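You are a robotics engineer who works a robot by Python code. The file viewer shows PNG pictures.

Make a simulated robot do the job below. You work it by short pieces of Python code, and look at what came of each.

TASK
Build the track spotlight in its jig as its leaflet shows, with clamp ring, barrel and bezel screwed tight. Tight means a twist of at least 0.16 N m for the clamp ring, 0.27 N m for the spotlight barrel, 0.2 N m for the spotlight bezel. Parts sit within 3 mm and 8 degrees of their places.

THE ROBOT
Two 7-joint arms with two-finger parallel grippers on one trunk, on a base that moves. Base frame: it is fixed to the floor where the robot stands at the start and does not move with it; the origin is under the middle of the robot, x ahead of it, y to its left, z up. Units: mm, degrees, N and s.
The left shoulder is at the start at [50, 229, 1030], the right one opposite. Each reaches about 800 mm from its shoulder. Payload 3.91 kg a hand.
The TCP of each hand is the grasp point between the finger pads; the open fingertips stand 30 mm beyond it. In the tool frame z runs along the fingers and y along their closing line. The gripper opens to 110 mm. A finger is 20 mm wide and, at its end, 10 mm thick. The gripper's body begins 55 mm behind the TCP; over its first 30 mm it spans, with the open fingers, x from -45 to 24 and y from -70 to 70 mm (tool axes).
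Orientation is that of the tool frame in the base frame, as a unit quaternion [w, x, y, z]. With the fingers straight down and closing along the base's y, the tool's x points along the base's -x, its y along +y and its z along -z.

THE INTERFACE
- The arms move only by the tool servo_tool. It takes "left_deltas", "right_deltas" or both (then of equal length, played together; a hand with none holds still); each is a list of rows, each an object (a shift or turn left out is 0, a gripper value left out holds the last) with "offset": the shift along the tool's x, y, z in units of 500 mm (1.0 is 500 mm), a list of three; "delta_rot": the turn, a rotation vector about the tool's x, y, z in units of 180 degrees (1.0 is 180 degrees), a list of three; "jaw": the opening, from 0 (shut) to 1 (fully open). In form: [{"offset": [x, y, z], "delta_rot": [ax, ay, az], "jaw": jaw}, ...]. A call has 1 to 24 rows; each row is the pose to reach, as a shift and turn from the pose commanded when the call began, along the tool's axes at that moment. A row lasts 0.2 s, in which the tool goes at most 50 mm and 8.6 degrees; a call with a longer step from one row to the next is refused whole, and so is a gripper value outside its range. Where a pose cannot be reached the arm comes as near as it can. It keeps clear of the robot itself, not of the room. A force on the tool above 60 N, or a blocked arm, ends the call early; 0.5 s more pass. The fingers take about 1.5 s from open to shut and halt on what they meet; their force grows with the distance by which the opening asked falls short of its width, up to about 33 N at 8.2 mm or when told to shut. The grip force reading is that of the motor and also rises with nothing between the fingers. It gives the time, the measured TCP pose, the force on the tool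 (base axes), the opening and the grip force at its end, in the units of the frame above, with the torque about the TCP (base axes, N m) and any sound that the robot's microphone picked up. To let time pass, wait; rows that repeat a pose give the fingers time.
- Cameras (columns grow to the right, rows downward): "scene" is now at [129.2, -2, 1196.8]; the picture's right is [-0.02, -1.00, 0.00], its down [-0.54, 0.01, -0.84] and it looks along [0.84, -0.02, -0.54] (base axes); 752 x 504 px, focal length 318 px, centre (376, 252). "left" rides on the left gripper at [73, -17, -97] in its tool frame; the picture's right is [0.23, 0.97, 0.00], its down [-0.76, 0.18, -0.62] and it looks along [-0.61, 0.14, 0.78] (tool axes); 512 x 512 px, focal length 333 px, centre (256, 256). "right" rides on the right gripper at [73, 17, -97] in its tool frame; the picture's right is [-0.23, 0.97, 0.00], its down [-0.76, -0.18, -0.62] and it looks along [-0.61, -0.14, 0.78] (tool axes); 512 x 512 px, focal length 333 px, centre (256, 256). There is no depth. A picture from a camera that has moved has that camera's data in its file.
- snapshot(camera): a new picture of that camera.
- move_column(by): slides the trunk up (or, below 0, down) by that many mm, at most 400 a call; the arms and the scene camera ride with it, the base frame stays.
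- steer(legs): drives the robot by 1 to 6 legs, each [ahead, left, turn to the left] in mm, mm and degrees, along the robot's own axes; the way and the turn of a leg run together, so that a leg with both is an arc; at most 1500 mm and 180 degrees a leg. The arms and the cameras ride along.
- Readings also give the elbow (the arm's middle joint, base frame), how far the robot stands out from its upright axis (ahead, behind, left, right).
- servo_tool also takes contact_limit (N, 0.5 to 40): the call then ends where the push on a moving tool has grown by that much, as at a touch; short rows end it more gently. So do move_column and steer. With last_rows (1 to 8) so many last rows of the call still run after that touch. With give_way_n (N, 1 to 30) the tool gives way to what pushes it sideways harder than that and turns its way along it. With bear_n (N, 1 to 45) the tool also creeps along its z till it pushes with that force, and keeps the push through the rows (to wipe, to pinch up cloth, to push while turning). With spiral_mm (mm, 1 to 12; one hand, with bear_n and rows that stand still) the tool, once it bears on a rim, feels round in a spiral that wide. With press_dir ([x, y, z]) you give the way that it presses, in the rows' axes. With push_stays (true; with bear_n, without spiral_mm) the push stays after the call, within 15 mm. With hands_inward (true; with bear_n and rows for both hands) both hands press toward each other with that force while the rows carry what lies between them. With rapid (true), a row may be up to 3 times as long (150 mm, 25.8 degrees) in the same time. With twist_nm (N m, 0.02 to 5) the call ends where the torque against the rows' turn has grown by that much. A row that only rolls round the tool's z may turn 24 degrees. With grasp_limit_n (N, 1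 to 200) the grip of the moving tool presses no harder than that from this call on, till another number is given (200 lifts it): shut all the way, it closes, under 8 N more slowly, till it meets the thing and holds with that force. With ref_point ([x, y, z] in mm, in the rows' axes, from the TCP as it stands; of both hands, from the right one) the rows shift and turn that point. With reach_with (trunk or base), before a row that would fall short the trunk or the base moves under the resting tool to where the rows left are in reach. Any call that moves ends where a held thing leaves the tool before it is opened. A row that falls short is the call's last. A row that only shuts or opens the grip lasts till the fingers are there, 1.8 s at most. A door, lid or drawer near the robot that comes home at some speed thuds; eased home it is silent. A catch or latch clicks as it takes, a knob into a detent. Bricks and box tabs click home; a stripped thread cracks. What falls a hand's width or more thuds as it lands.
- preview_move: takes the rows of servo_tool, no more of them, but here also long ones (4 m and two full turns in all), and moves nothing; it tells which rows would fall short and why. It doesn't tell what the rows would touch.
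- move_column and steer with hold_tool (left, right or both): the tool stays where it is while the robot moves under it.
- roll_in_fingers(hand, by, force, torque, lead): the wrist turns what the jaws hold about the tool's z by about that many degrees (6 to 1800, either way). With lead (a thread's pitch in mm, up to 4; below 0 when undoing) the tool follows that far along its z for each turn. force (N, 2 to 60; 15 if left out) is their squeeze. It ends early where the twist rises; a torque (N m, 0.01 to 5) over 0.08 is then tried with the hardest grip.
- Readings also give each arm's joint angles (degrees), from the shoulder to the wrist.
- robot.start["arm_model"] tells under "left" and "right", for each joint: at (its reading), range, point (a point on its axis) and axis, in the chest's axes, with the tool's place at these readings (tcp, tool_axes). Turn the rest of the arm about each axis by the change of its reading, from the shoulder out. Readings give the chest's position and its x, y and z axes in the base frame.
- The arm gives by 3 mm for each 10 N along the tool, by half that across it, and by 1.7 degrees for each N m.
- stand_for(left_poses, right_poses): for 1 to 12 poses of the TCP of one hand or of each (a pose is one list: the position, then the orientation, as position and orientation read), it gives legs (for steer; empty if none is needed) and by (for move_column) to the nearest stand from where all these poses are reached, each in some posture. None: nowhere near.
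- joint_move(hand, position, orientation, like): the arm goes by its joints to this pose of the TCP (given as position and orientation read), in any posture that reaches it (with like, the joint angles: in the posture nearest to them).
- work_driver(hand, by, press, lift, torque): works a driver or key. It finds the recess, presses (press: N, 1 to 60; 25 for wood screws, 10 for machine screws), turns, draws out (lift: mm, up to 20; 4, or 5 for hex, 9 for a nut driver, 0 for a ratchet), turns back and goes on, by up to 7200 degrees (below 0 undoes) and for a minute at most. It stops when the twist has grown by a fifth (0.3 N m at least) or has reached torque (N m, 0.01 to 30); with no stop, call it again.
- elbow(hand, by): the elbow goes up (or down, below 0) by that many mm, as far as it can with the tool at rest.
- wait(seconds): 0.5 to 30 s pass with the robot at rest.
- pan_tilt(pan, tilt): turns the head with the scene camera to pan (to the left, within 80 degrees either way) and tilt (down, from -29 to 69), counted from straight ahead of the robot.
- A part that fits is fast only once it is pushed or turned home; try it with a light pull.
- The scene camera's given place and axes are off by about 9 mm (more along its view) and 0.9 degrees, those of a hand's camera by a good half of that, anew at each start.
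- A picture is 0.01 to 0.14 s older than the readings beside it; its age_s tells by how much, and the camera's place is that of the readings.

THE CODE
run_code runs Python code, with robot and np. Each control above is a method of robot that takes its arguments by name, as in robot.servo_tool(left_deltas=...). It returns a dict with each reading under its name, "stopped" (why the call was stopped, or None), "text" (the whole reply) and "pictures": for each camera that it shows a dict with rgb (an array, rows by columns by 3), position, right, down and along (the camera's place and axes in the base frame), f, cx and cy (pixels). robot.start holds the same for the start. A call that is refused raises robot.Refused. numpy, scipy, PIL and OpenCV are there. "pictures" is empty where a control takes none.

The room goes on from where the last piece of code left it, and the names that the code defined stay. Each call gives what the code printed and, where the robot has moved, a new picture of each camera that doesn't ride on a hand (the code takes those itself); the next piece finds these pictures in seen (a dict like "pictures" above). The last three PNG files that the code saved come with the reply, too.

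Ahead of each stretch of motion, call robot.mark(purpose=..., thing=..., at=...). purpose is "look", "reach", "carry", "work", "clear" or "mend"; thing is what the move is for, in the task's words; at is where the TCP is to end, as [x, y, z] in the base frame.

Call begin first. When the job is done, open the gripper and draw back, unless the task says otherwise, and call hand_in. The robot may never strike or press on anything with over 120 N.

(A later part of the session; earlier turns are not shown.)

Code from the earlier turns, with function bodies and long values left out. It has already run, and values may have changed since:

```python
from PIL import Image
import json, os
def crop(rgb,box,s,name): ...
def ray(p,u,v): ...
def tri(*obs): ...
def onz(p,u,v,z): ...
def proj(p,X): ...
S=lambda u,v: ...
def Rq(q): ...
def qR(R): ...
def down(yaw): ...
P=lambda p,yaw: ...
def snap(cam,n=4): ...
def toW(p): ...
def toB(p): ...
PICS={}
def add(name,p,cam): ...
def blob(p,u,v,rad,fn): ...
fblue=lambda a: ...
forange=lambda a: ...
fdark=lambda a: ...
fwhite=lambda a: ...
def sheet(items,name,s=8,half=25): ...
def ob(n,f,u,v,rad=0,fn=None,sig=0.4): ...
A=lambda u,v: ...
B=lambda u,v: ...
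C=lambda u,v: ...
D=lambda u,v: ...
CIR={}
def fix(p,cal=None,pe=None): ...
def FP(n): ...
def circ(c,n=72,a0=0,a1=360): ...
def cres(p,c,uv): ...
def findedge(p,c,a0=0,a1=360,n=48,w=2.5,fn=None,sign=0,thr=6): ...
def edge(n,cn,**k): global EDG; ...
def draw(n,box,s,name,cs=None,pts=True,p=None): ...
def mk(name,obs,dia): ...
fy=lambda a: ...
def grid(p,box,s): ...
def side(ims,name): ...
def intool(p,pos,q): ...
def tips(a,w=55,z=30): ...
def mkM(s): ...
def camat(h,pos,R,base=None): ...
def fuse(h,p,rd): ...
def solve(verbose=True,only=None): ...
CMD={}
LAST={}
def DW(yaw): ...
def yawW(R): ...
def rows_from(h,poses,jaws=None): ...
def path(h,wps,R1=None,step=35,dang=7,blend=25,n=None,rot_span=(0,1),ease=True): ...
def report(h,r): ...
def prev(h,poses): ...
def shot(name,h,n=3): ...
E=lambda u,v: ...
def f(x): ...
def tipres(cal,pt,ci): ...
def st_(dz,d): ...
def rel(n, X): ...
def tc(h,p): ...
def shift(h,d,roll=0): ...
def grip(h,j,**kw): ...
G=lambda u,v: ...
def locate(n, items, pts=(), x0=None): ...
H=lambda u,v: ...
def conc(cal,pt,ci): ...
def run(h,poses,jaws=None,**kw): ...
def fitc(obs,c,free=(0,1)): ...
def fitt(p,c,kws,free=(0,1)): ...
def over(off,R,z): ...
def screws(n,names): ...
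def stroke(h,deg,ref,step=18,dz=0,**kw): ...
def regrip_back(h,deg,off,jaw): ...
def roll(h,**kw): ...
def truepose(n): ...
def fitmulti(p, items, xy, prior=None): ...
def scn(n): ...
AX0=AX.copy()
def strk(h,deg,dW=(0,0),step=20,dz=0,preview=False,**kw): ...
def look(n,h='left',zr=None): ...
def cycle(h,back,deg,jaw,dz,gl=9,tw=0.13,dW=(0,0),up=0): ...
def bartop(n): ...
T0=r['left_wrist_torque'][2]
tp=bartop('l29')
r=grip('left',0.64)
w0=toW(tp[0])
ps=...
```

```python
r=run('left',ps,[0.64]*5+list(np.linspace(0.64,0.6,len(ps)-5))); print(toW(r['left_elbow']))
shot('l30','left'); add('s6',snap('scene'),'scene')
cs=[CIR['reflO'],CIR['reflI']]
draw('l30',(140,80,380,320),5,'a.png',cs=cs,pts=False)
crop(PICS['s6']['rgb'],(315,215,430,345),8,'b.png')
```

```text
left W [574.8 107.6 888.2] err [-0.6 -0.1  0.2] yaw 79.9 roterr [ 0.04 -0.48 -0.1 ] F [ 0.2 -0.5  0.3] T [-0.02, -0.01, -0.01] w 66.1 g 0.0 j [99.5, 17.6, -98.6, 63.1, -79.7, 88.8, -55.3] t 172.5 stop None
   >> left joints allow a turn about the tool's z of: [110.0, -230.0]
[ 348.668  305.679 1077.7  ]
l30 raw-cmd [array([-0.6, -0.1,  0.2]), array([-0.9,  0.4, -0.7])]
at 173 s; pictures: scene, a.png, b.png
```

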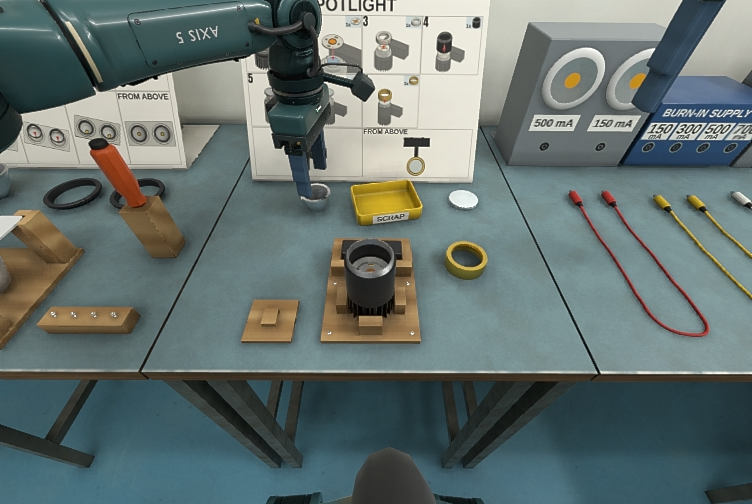

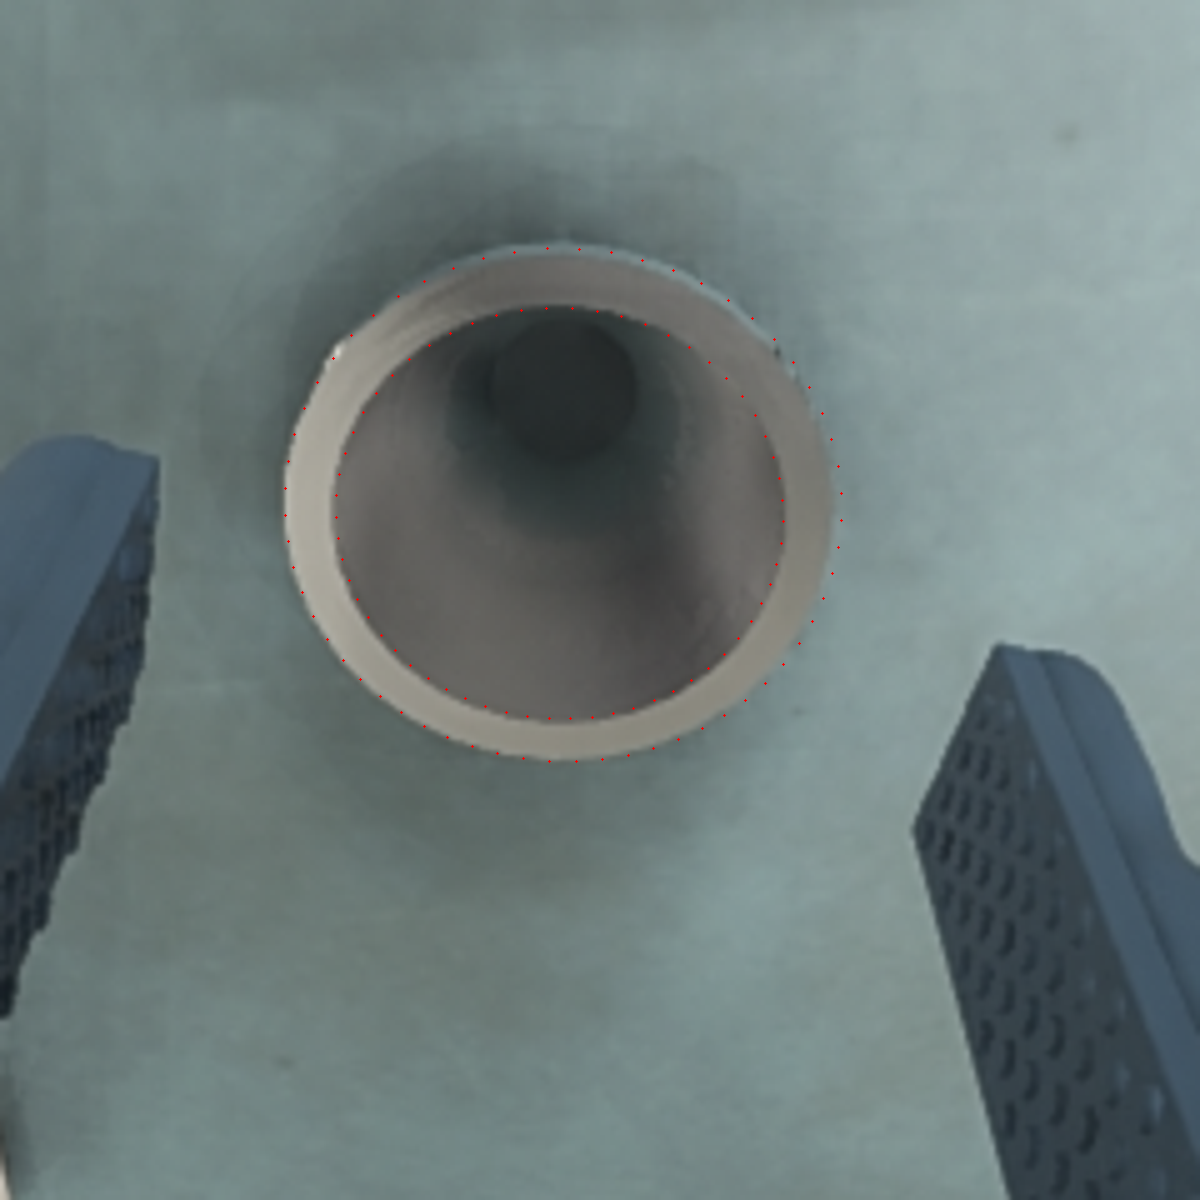

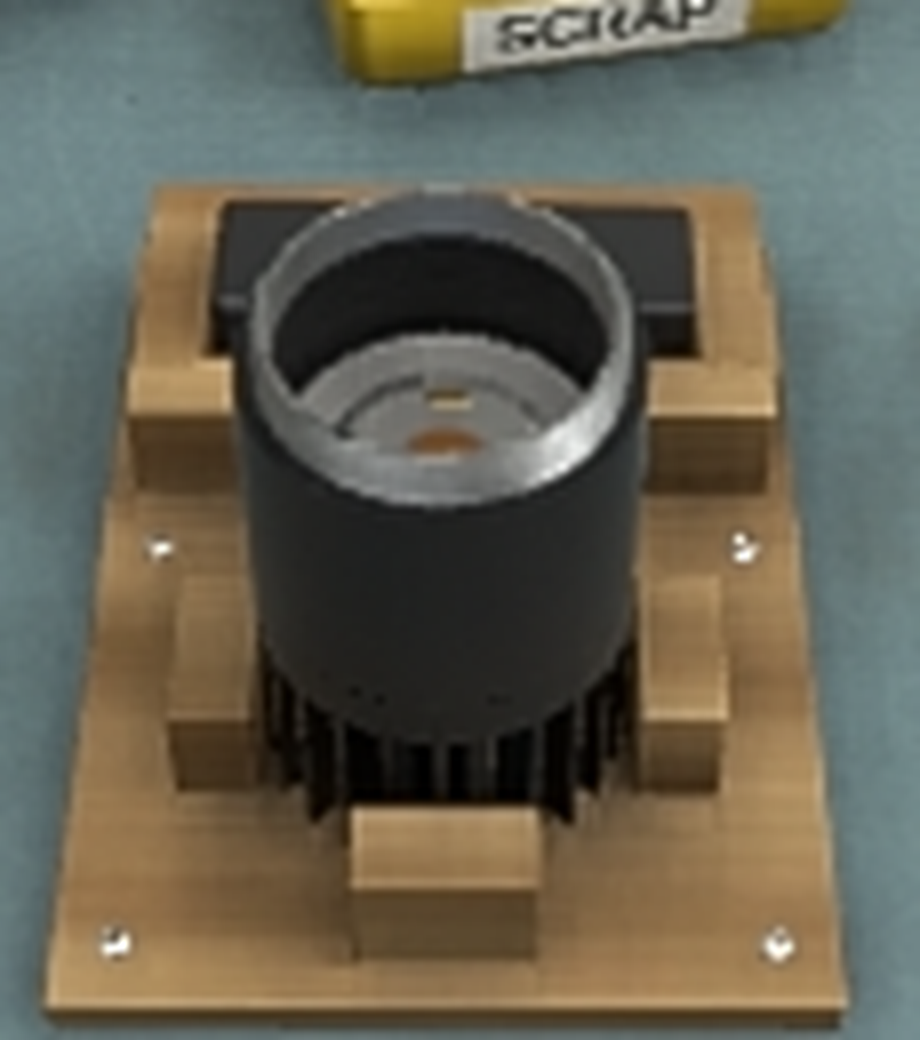

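```python
T=tc('left',PICS['l30']); b0=rel('l30',CIR['reflO'][:3]); zt=PICS['l30']['tool'][0][2]-800; print(b0,zt)
fr=lambda a:a[...,0]-a[...,1]
xy,cc=fitmulti(T,dict(hole=(zt,8.3,[dict(a0=60,a1=330,fn=fy,sign=1,w=3,thr=1.2)],0.3,2),
  tin=(b0[2],21,[dict(a0=0,a1=360,fn=fy,sign=1,w=3,n=90,thr=3)],2,2),
  tout=(b0[2],25.6,[dict(a0=0,a1=360,fn=fr,sign=-1,w=3,n=90,thr=1)],2,2),
  fb=(b0[2]+2,25.6,[dict(a0=-10,a1=50,fn=fy,sign=-1,w=2,thr=2)],2,0.1)),b0[:2])
draw('l30',(185,115,320,245),9,'a.png',cs=list(cc.values()),pts=False,p=T)
edge('l30','reflI',fn=fy,sign=1,w=2,thr=3); edge('l30','reflO',fn=fr,sign=-1,w=2,thr=1)
c=fitc([('l30',dict(fn=fy,sign=1,w=2,thr=3)),('l2',dict(fn=fy,sign=1,w=2)),('s2',dict(fn=fy,sign=1,w=2))],CIR['reflI'],free=(0,1,2,3)); print(rel('l30',c[:3]))
```

```text
[ 0.067 -0.459 52.266] 87.74682898684546
axis [-0.83 -0.73] {'hole': (np.float64(87.6), np.float64(17.1), 40), 'tin': (np.float64(53.7), np.float64(42.5), 88), 'tout': (np.float64(53.6), np.float64(51.4), 90), 'fb': (np.float64(56.9), np.float64(51.3), 48)} cost 25.0
fit [575.84 107.87 835.48] dia 42.05 n [47, 48, 48] rms 0.24
[-0.077 -0.806 52.271]
at 173 s; pictures: a.png
```

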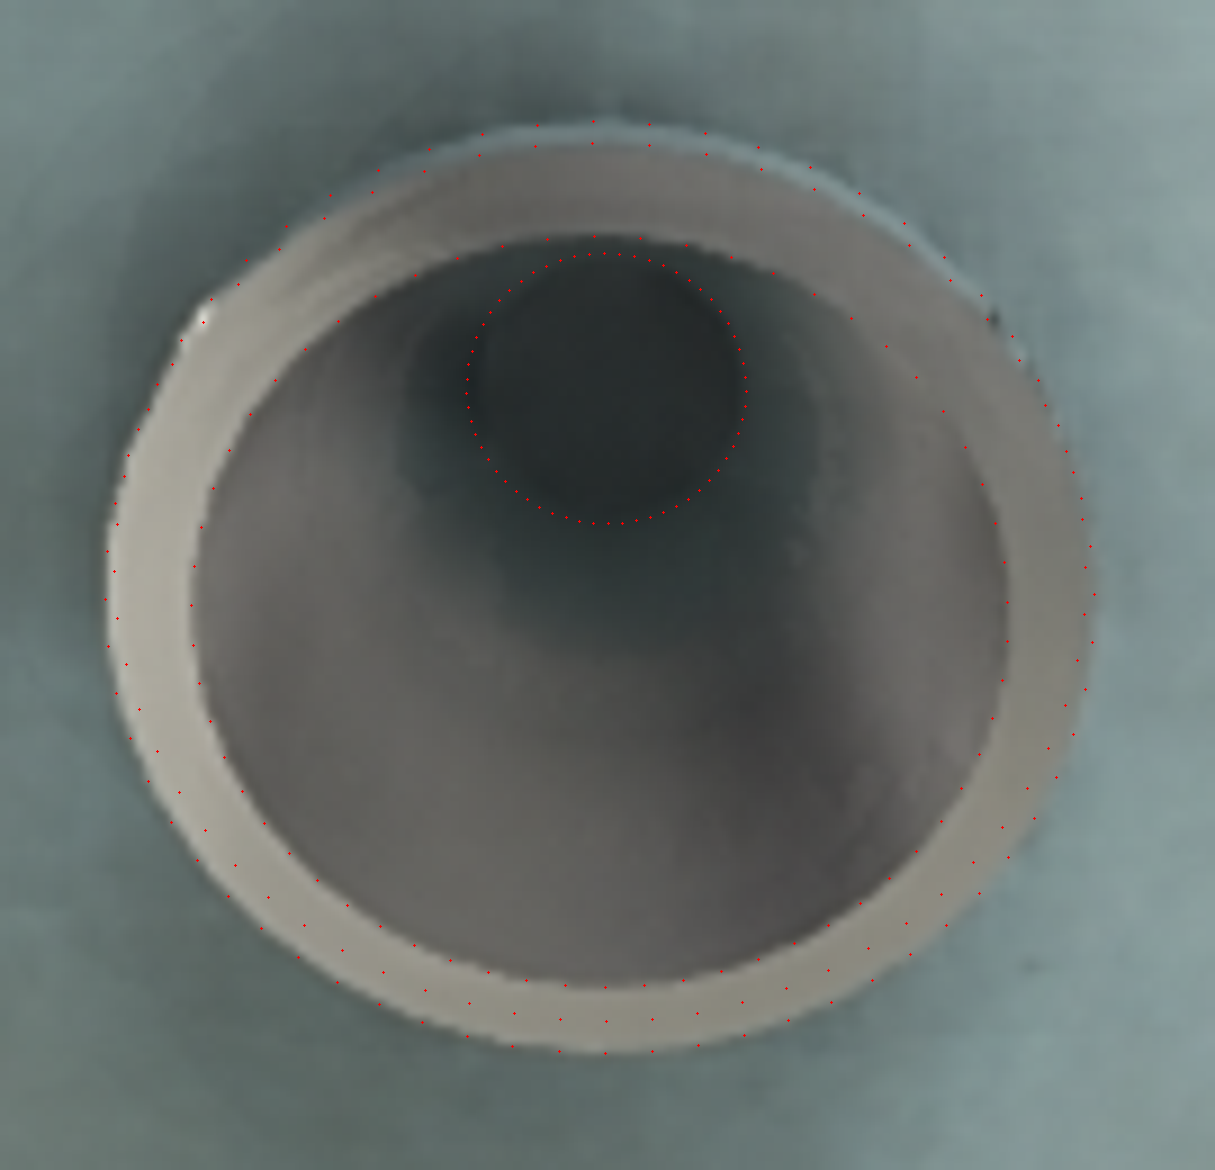

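```python
w,R1=shift('left',[-0.3,-0.78,26.2])
ps=path('left',[w],step=11)
r=run('left',ps,list(np.linspace(0.58,0.545,len(ps))))
shot('l31','left')
T=tc('left',PICS['l31'])
xy,cc=fitmulti(T,dict(tin=(26.5,21.1,[dict(a0=0,a1=360,fn=fy,sign=1,w=3,n=90,thr=3)],1.5,0.08),
  tout=(26.5,25.5,[dict(a0=0,a1=360,fn=fr,sign=-1,w=3,n=90,thr=1)],1.5,0.08)),[0,0])
draw('l31',(150,110,370,300),5.5,'a.png',cs=list(cc.values()),pts=False,p=T)
```

```text
left W [576.8 106.7 861.5] err [ 0.5 -1.2 -0.3] yaw 79.9 roterr [ 0.04 -0.48 -0.1 ] F [-0.1 -0.5  0.5] T [0.01, 0.02, 0.0] w 59.6 g 0.2 j [97.9, 17.3, -101.0, 63.0, -79.6, 85.6, -55.5] t 174.0 stop None
   >> left joints allow a turn about the tool's z of: [110.0, -230.0]
l31 raw-cmd [array([ 0.5, -1.2, -0.3]), array([ 0.7, -0. , -0.1])]
axis [-0.27  0.79] {'tin': (np.float64(27.3), np.float64(42.2), 71), 'tout': (np.float64(27.2), np.float64(51.0), 90)} cost 9.0
at 174 s; pictures: scene, a.png
```

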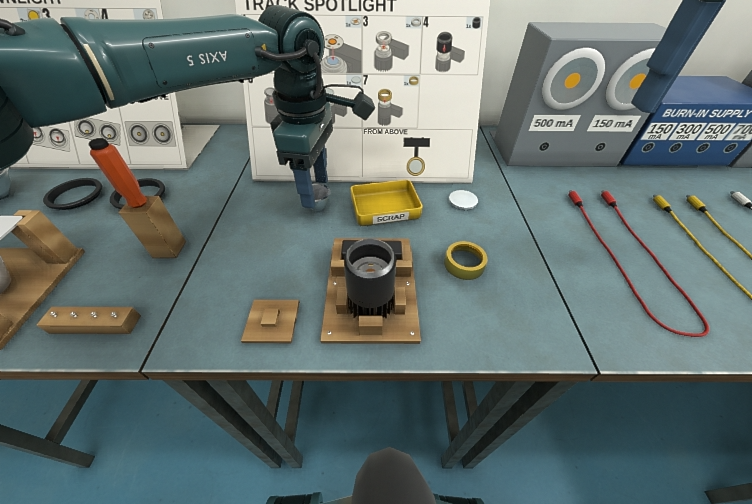

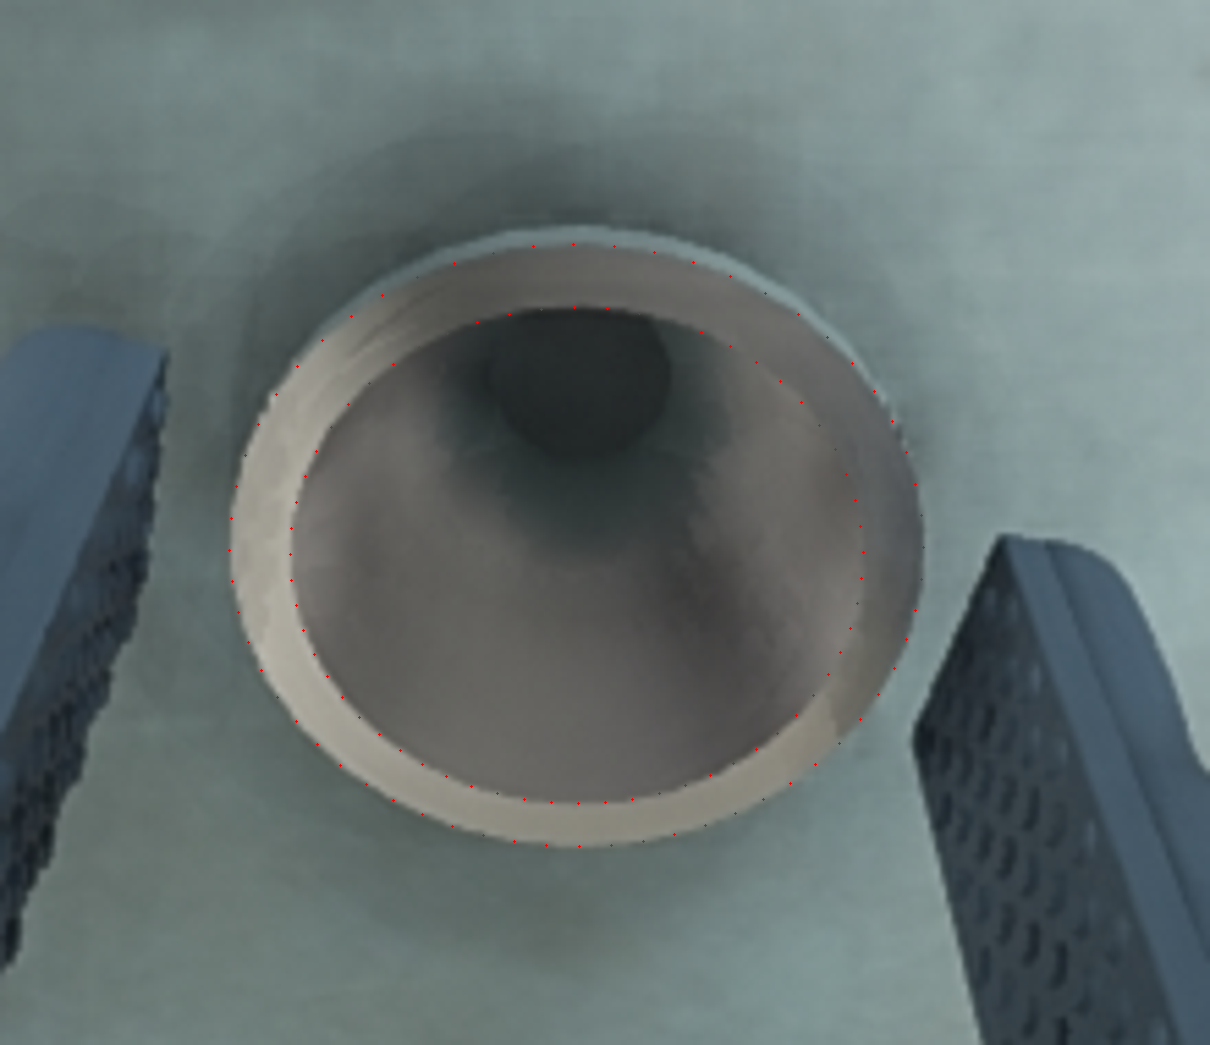

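```python
p0,Rc=CMD['left']; q=(p0+Rc.apply([0,0.6,0.7]),Rc)
r=run('left',[q,q],[0.5,0.0],grasp_limit_n=14)
shot('l32','left')
def reflfit(n):
    T=tc('left',PICS[n])
    return T,fitmulti(T,dict(tin=(26.5,21.1,[dict(a0=-70,a1=60,fn=fy,sign=1,w=3,n=40,thr=3),dict(a0=140,a1=290,fn=fy,sign=1,w=3,n=50,thr=3)],1.5,0.08),
      tout=(26.5,25.5,[dict(a0=140,a1=250,fn=fr,sign=-1,w=3,n=40,thr=1)],1.5,0.08)),[0,0])
T,(xy,cc)=reflfit('l32'); print(r['left_width'])
draw('l32',(150,110,370,300),5,'a.png',cs=list(cc.values()),pts=False,p=T)
scn('s6'); c=fitc([('s6',dict(a0=0,a1=360,fn=fy,sign=-1,w=2.5,thr=4))],np.r_[AX0[:2],902.9,25.2]); 
c2=fitc([('s6',dict(a0=100,a1=260,fn=fy,sign=-1,w=2.5,thr=4))],np.r_[AX0[:2],895.2,25.7]); 
draw('s6',(335,230,405,320),10,'b.png',cs=[c,c2],pts=False)
```

```text
left W [576.9 106.7 861.4] err [ 1.2 -1.3  0.3] yaw 80.0 roterr [ 0.1  -0.24 -0.04] F [-0.   0.6  0.2] T [-0.02, 0.03, 0.0] w 49.8 g 12.6 j [97.9, 17.3, -101.0, 63.0, -79.6, 85.6, -55.5] t 175.0 stop None
   >> left joints allow a turn about the tool's z of: [110.0, -230.0]
l32 raw-cmd [array([ 1.2, -1.3,  0.3]), array([ 1.1, -0. ,  0.5])]
axis [-0.09  0.03] {'tin': (np.float64(27.1), np.float64(42.2), 79), 'tout': (np.float64(27.0), np.float64(51.0), 40)} cost 13.4
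49.8
fit [373.16  11.27 902.9 ] dia 50.4 n [35] rms 1.1
fit [370.93  11.29 895.2 ] dia 51.4 n [48] rms 0.14
at 175 s; pictures: scene, a.png, b.png
```

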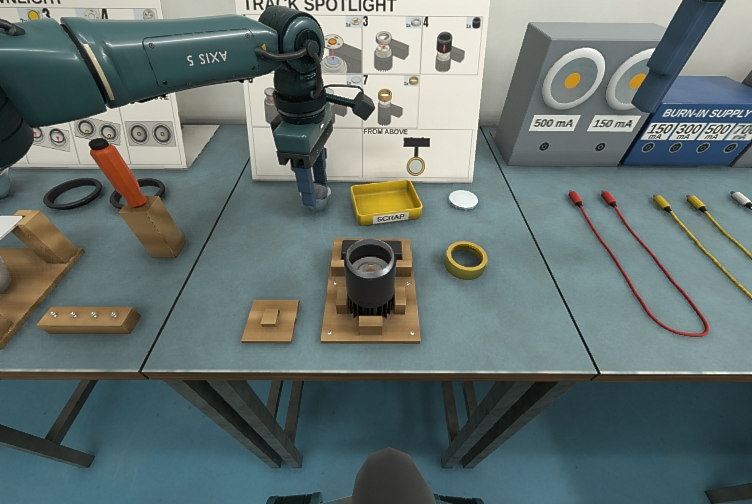

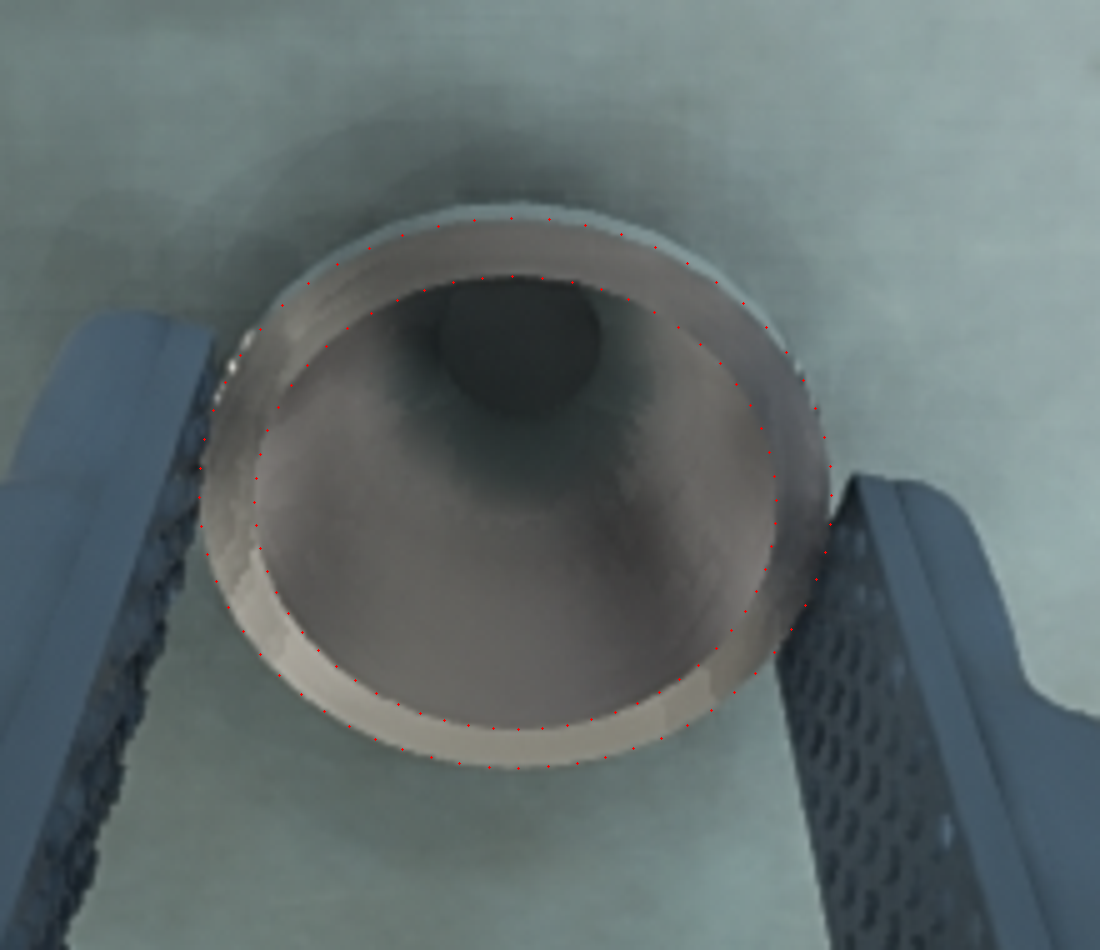

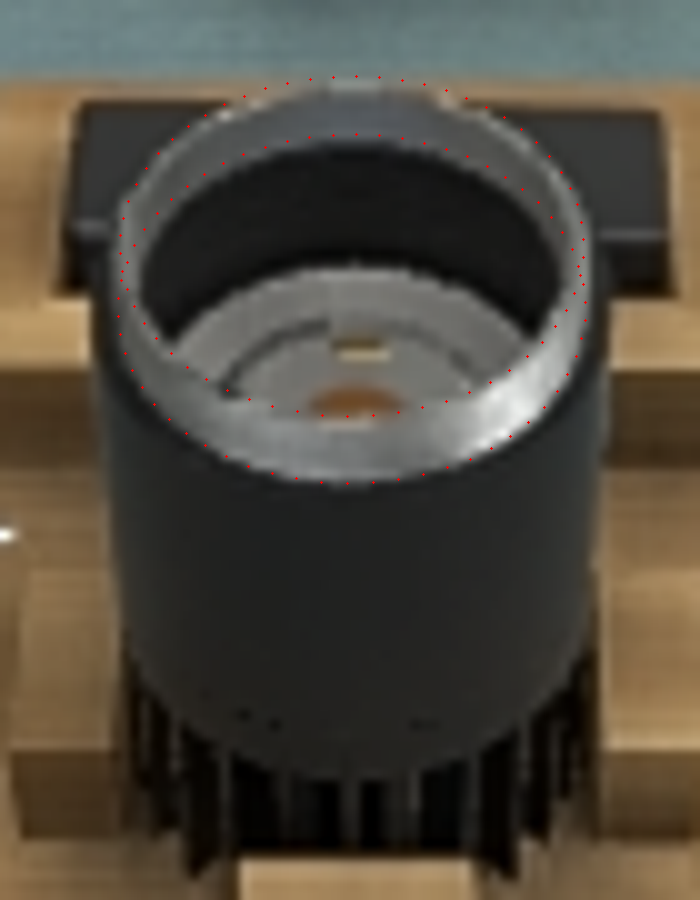

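```python
AX=toB([370.8,11.3,868.7])
robot.mark(purpose='carry',thing='reflector',at=[round(AX[0],1),round(AX[1],1),933.0])
R1=DW(60); w=over([-0.1,0],R1,948)+[-0.3,0.3,0]
ps=path('left',[[575.7,108,975],[w[0],w[1],992],w],R1,step=34,blend=36,rot_span=(0.1,0.85))
print(len(ps),[toW(p).round(0).tolist() for p,_ in ps]); prev('left',ps)
r=run('left',ps)
tp=look('l33')
T,(xy,cc)=reflfit('l33')
draw('l33',(130,70,390,320),4.5,'a.png',cs=[np.r_[AX[:2],895.2,25.7],np.r_[AX[:2],902.9,23.7],np.r_[AX[:2],895.2,29]],pts=False)
```

```text
14 [[576.0, 108.0, 877.0], [576.0, 108.0, 897.0], [576.0, 108.0, 921.0], [575.0, 108.0, 949.0], [561.0, 101.0, 972.0], [533.0, 88.0, 979.0], [504.0, 74.0, 981.0], [475.0, 61.0, 983.0], [447.0, 47.0, 986.0], [420.0, 35.0, 988.0], [395.0, 23.0, 990.0], [375.0, 13.0, 983.0], [370.0, 12.0, 964.0], [370.0, 12.0, 948.0]]
every row is in reach
left W [370.5  10.3 946.8] err [ 0.1 -1.2 -1.2] yaw 60.3 roterr [ 0.16 -0.01  0.3 ] F [ 0.1 -0.4  0.4] T [0.0, -0.02, 0.02] w 49.7 g 12.1 j [110.5, 18.1, -92.7, 104.8, -70.2, 88.9, -33.7] t 178.2 stop None
   >> left joints allow a turn about the tool's z of: [140.0, -250.0]
l33 raw-cmd [array([ 0.1, -1.2, -1.2]), array([ 0.6, -1.2, -0.7])]
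['jFL', 'jFR', 'jBR']
l33 [ 0.71  0.31 -0.19  0.    0.01 -0.01] [] cost 0.4
tcp [370.1   10.65 947.39]
axis [-0.52  0.15] {'tin': (np.float64(27.5), np.float64(42.1), 50), 'tout': (np.float64(27.5), np.float64(51.0), 33)} cost 15.4
at 178 s; pictures: scene, a.png
```

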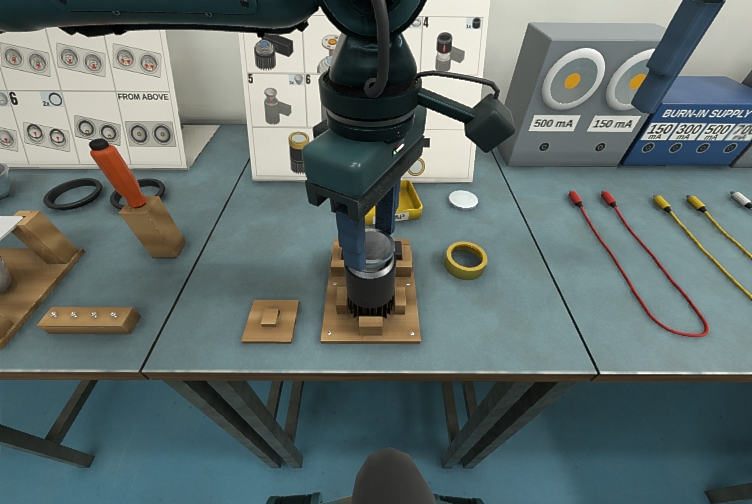

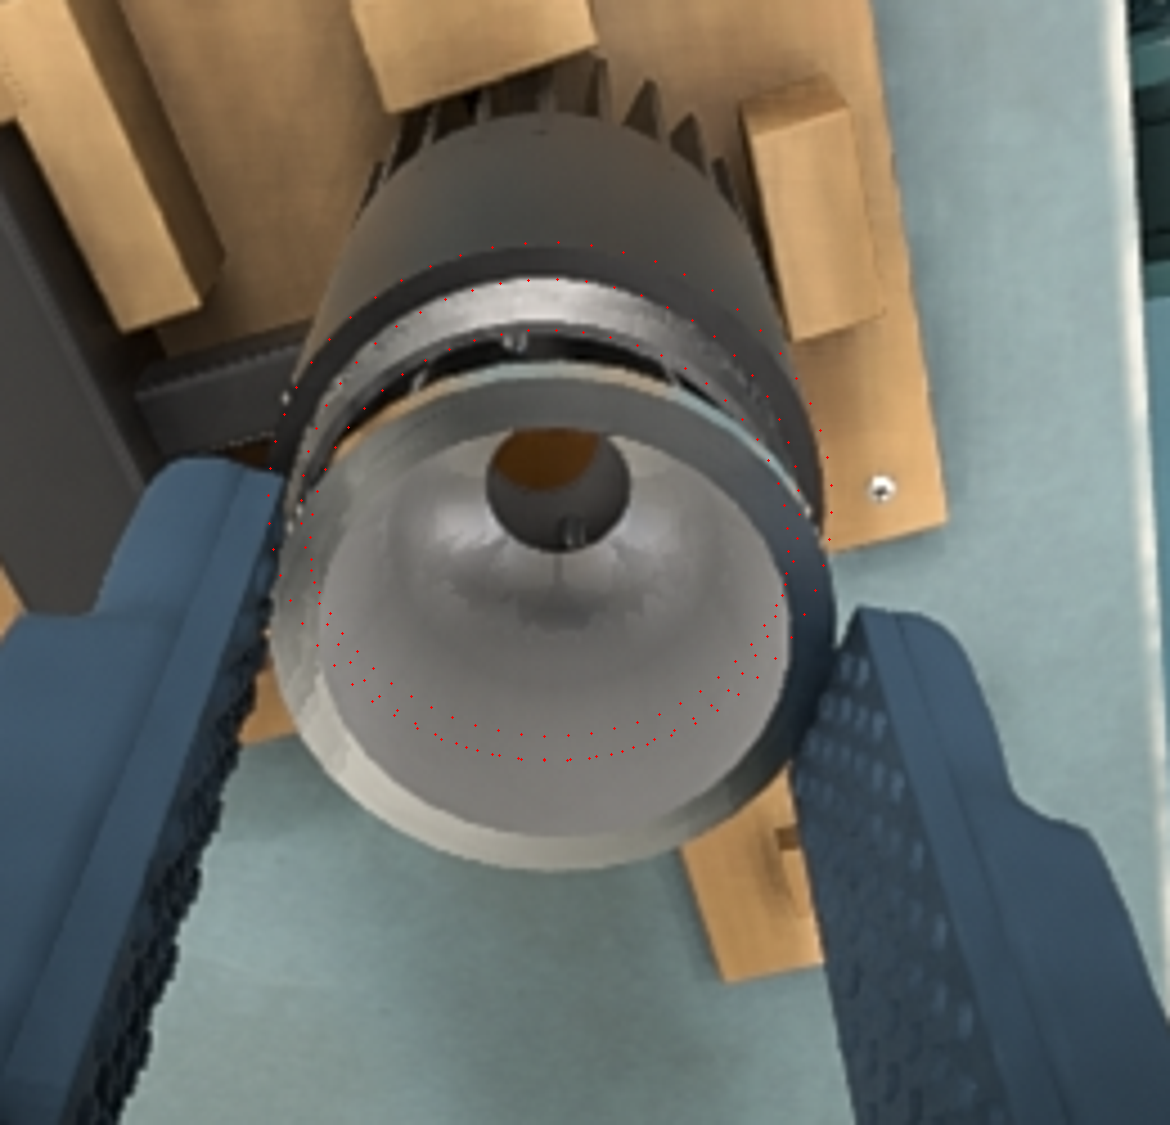

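```python
a0=rel('l33',toB([370.8,11.3,902.9])); print(a0)
xyb,cb=fitmulti(T,dict(tin=(a0[2],23.72,[dict(a0=-35,a1=60,fn=fy,sign=1,w=3,n=40,thr=3)],0.3,0.05),
  tb=(a0[2]+7.7,25.7,[dict(a0=-45,a1=70,fn=fy,sign=-1,w=3,n=40,thr=3)],0.5,0.3),
  sh=(a0[2]+7.7,29,[dict(a0=58,a1=95,fn=fy,sign=1,w=3,n=20,thr=3),dict(a0=-62,a1=-45,fn=fy,sign=1,w=3,n=20,thr=3)],0.5,0.05)),a0[:2])
c=fitt(T,[-0.1,0.03,27.0,25.5],[dict(a0=150,a1=245,fn=fy,sign=-1,w=2,thr=2),dict(a0=150,a1=245,fn=fr,sign=-1,w=2,thr=1)],free=(0,1))
c=fitt(T,[-0.1,0.03,62.0,8.6],[dict(a0=100,a1=290,fn=fy,sign=1,w=3,thr=2)],free=(0,1,3))
draw('l33',(170,110,340,280),7,'a.png',cs=list(cb.values())+[c,np.array([-0.1,0.03,27,21.1])],pts=False,p=T)
```

```text
[-0.818 -0.378 44.492]
axis [-1.04 -0.99] {'tin': (np.float64(45.8), np.float64(47.5), 39), 'tb': (np.float64(52.1), np.float64(51.7), 40), 'sh': (np.float64(52.1), np.float64(57.8), 40)} cost 49.5
fit in tool [-0.05  0.   27.  ] dia 51.0 n [44, 43] rms 0.17
fit in tool [-0.29  0.25 62.  ] dia 15.71 n [48] rms 0.11
at 178 s; pictures: a.png
```

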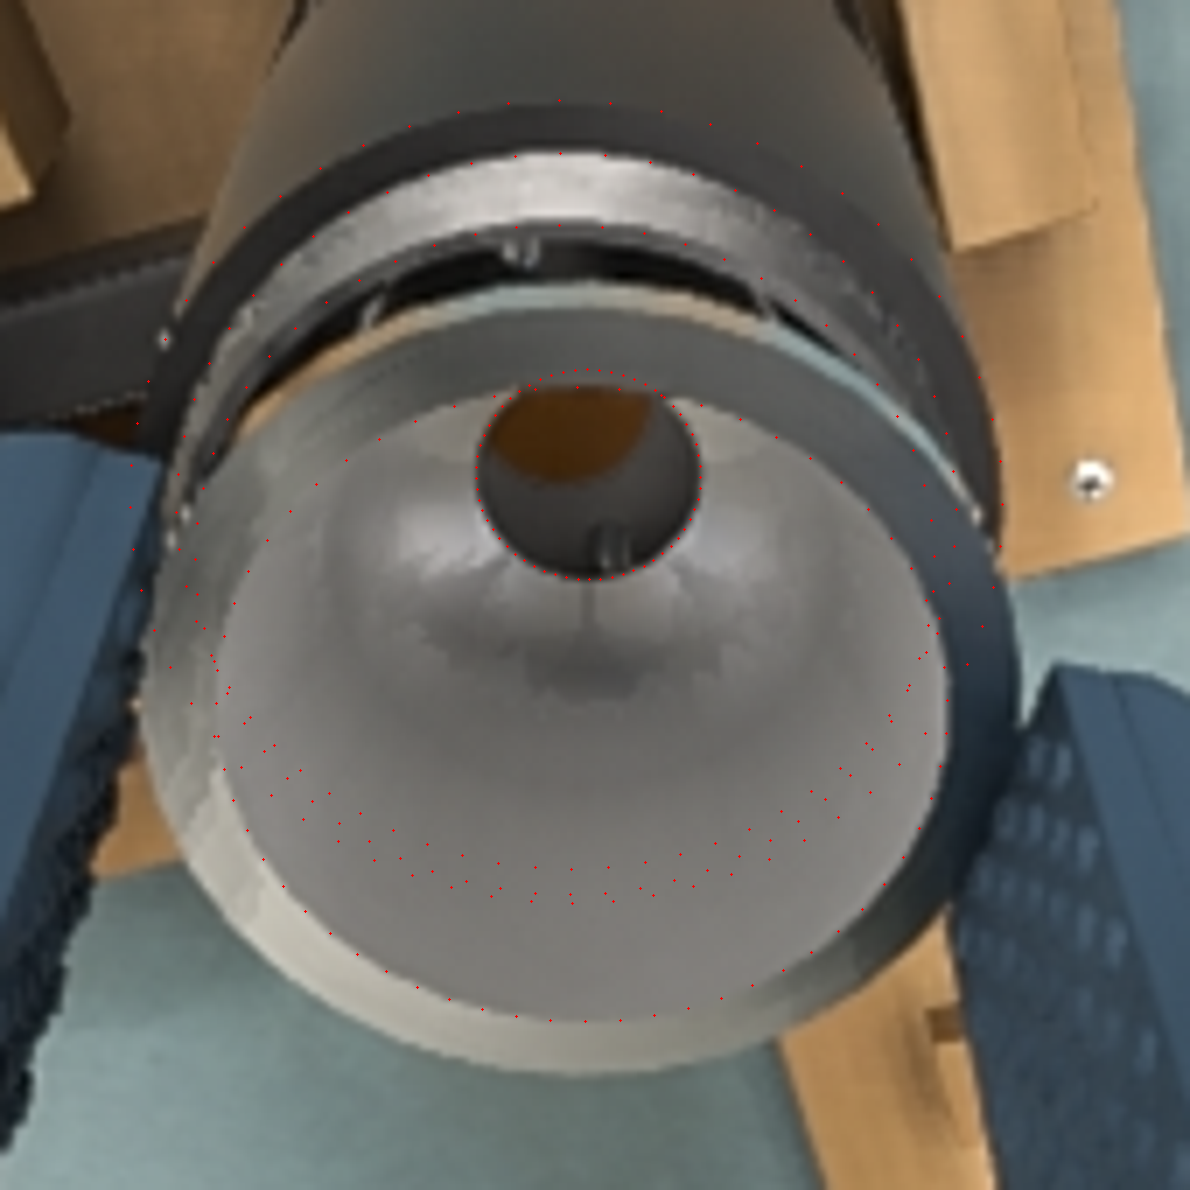

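```python
xyb,cb=fitmulti(T,dict(tin=(a0[2],23.72,[dict(a0=-25,a1=50,fn=fy,sign=1,w=1.0,n=40,thr=3)],0.3,0.05),
  tb=(a0[2]+7.7,25.7,[dict(a0=-45,a1=70,fn=fy,sign=-1,w=3,n=40,thr=3)],0.3,0.3),
  sh=(a0[2]+7.7,29,[dict(a0=58,a1=95,fn=fy,sign=1,w=3,n=20,thr=3),dict(a0=-62,a1=-45,fn=fy,sign=1,w=3,n=20,thr=3)],0.3,0.05)),[-1.2,-1.0])
CMD['left']=(tp[0].copy(),DW(60))
d=xyb-np.array([-0.05,0]); assert np.linalg.norm(d-[-1,-1])<0.8
p0,Rc=CMD['left']
poses=[(p0+Rc.apply([d[0],d[1],z]),Rc) for z in (3,7,10.5,12.3,13.4,14.4,15.4,16.4,17.2)]
r=run('left',poses,contact_limit=3)
tp=look('l34')
T,(xy,cc)=reflfit('l34')
draw('l34',(150,90,370,300),5.5,'a.png',cs=[],pts=False)
```

```text
axis [-1.38 -0.85] {'tin': (np.float64(44.4), np.float64(47.4), 37), 'tb': (np.float64(52.3), np.float64(52.1), 39), 'sh': (np.float64(52.3), np.float64(58.0), 40)} cost 9.9
left W [372.3  11.7 934.2] err [0.8 0.3 4. ] yaw 60.3 roterr [ 0.07 -0.09  0.3 ] F [ 0.3  0.  -0.3] T [0.0, 0.0, -0.02] w 49.7 g 12.3 j [109.1, 18.4, -93.7, 105.6, -72.0, 87.7, -33.5] t 180.4 stop stopped in row 9 (left hand): the force on the tool changed by as much as was asked; the commanded pose now lies on the row's line, as far along as the tool got
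   >> left joints allow a turn about the tool's z of: [140.0, -250.0]
   >> stopped in row 9 (left hand): the force on the tool changed by as much as was asked; the commanded pose now lies on the row's line, as far along as the tool got
l34 raw-cmd [array([0.8, 0.3, 0. ]), array([ 0.7,  0.1, -0.9])]
['jFL', 'jFR', 'jBR']
l34 [ 0.32  0.02  0.    0.    0.01 -0.01] [] cost 0.4
tcp [371.94  11.72 933.77]
axis [-1.29  0.14] {'tin': (np.float64(28.5), np.float64(42.1), 52), 'tout': (np.float64(28.4), np.float64(51.0), 32)} cost 22.0
at 180 s; pictures: scene, a.png
```

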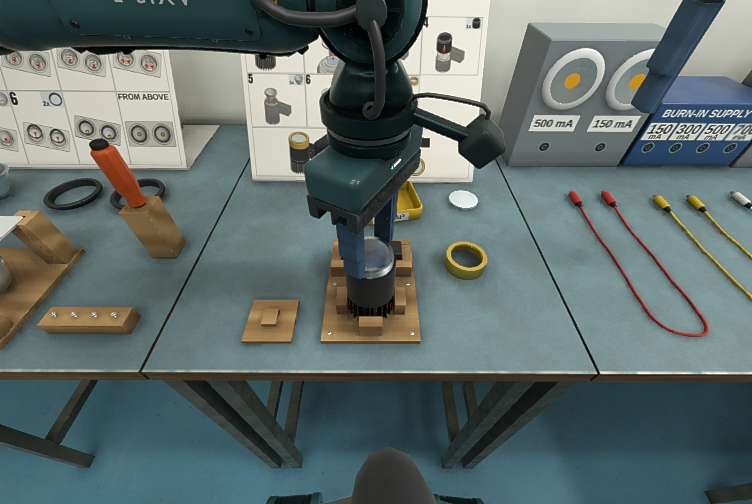

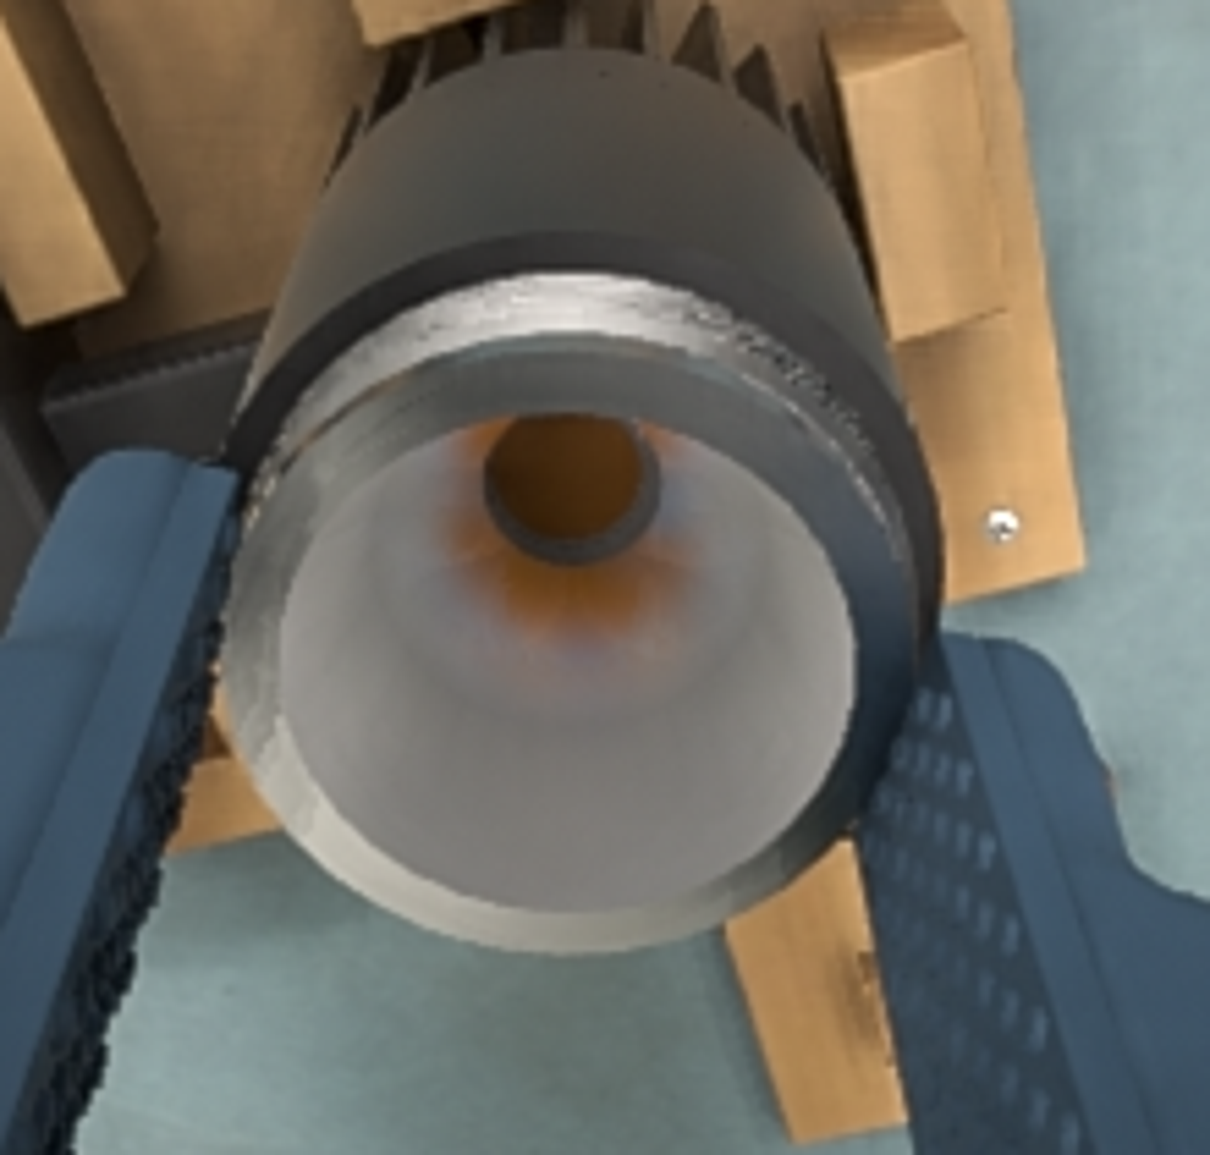

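```python
zt=tp[0][2]-902.9
xyb,cb=fitmulti(T,dict(tb=(zt+7.8,26.0,[dict(a0=-45,a1=70,fn=fy,sign=-1,w=3,n=40,thr=3)],0.3,0.1),
  sh=(zt+7.8,29,[dict(a0=58,a1=90,fn=fy,sign=1,w=3,n=20,thr=3),dict(a0=-52,a1=-42,fn=fy,sign=1,w=3,n=20,thr=3)],0.3,0.05)),[0,0])
c=fitt(T,[-0.1,0.03,27.0,25.5],[dict(a0=150,a1=245,fn=fy,sign=-1,w=2,thr=2),dict(a0=150,a1=245,fn=fr,sign=-1,w=2,thr=1)],free=(0,1))
# lens
c=fitc([('s2',dict(fn=fy,sign=-1,w=2,a0=-100,a1=100)),('r2',dict(fn=fy,sign=-1,w=2,a0=-150,a1=10)),('l2',dict(fn=fy,sign=-1,w=2,a0=150,a1=270))],np.r_[toB([597,-155,804]),25],free=(0,1,2,3)); CIR['lens']=c
ims=[]
for n,box in [('s2',(440,180,490,220)),('r2',(350,195,400,235)),('l2',(15,160,65,200))]:
    draw(n,box,9,'b.png',cs=[c],pts=False); ims.append(Image.open('b.png').copy())
os.remove('b.png'); side(ims,'a.png')
r=LAST['r']; print(r['right_joint angles'],toW(r['right_elbow']),toW(r['right_position']))
for y in (0,40,80,-40,-80):
    print(y,end=' '); prev('right',[(toB([597,-155,885]),DW(y)),(toB([597,-155,831]),DW(y)),(toB([597,-155,960]),DW(y)),(toB([371,11,970]),DW(y)),(toB([371,11,935]),DW(y))])
```

```text
axis [0.4  0.28] {'tb': (np.float64(38.8), np.float64(52.0), 40), 'sh': (np.float64(38.6), np.float64(58.0), 40)} cost 8.8
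fit in tool [-0.06 -0.03 27.  ] dia 51.0 n [44, 43] rms 0.19
fit [ 598.48 -151.37  806.84] dia 51.12 n [48, 48, 48] rms 0.27
[-21.0, 138.8, 36.3, 96.6, -45.1, 89.5, -148.8] [ 149.831 -421.782 1251.9  ] [ 413.838 -280.075 1075.2  ]
0 right hand would fall short: row 1, 2, 3, 4, 5 (row 1: joint 1, 2 at its end (1 is at the shoulder); short by 98.0 mm and 0.0 degrees; no clear posture reaches the last pose from here; it does with the base 100.0 mm ahead and 0.0 to the left; it does with the tool turned by [-10.0, -28.0, 0.0] degrees about the base axes; with reach_with the robot looks for a place from which the rows are in reach)
40 right hand would fall short: row 1, 2, 3, 4, 5 (row 1: joint 1, 2 at its end (1 is at the shoulder); short by 98.0 mm and 14.0 degrees; the last pose is in reach with the trunk moved by -250.0 mm; with reach_with the robot looks for a place from which the rows are in reach)
80 right hand would fall short: row 1, 2, 3, 4, 5 (row 1: joint 1, 7 at its end (1 is at the shoulder); short by 154.0 mm and 43.0 degrees; the last pose is in reach with the trunk moved by -200.0 mm; with reach_with the robot looks for a place from which the rows are in reach)
-40 right hand would fall short: row 1, 2, 3, 4, 5 (row 1: joint 1, 2 at its end (1 is at the shoulder); short by 98.0 mm and 14.0 degrees; the last pose is in reach with the trunk moved by -250.0 mm; with reach_with the robot looks for a place from which the rows are in reach)
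-80 right hand would fall short: row 1, 2, 3, 4, 5 (row 1: joint 1, 2 at its end (1 is at the shoulder); short by 96.0 mm and 26.0 degrees; the last pose is in reach with the trunk moved by -200.0 mm; with reach_with the robot looks for a place from which the rows are in reach)
at 180 s; pictures: scene, a.png
```

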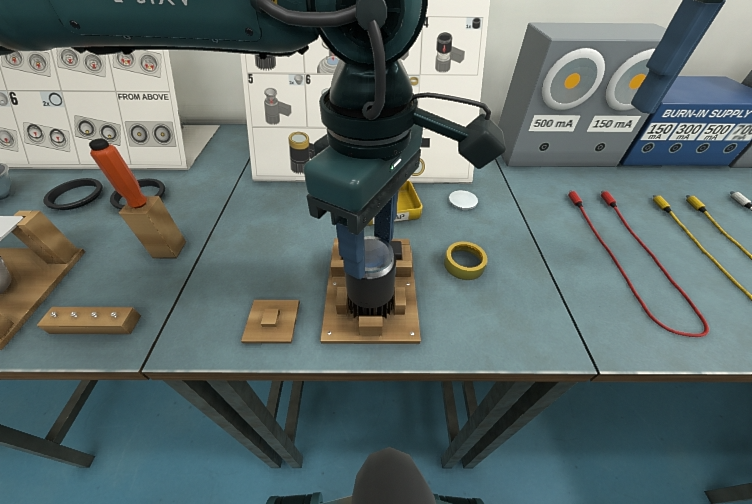

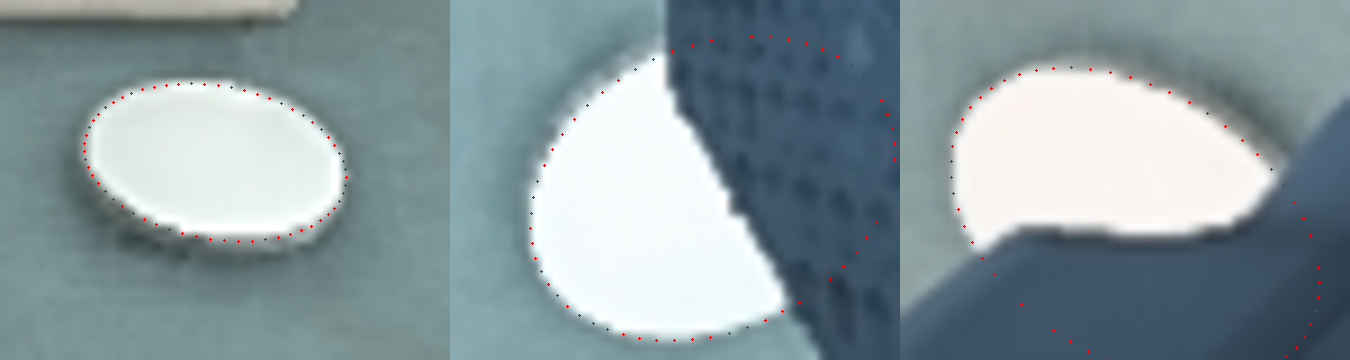

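```python
side([Image.fromarray(PICS[n]['rgb']).resize((700,700),Image.LANCZOS) for n in('l23','l29')],'a.png')
side([Image.fromarray(PICS[n]['rgb']).resize((700,700),Image.LANCZOS) for n in('l13','l30')],'b.png')
crop(PICS['s6']['rgb'],(180,370,620,504),3,'c.png')
for u,v in [(296,467),(278,466),(451,467),(470,467)]: print(toW(onz(FP('s6'),u,v,0)))
```

```text
[323.463 242.834   0.   ]
[325.622 298.125   0.   ]
[ 326.901 -229.819    0.   ]
[ 327.324 -287.919    0.   ]
at 180 s; pictures: a.png, b.png, c.png
```

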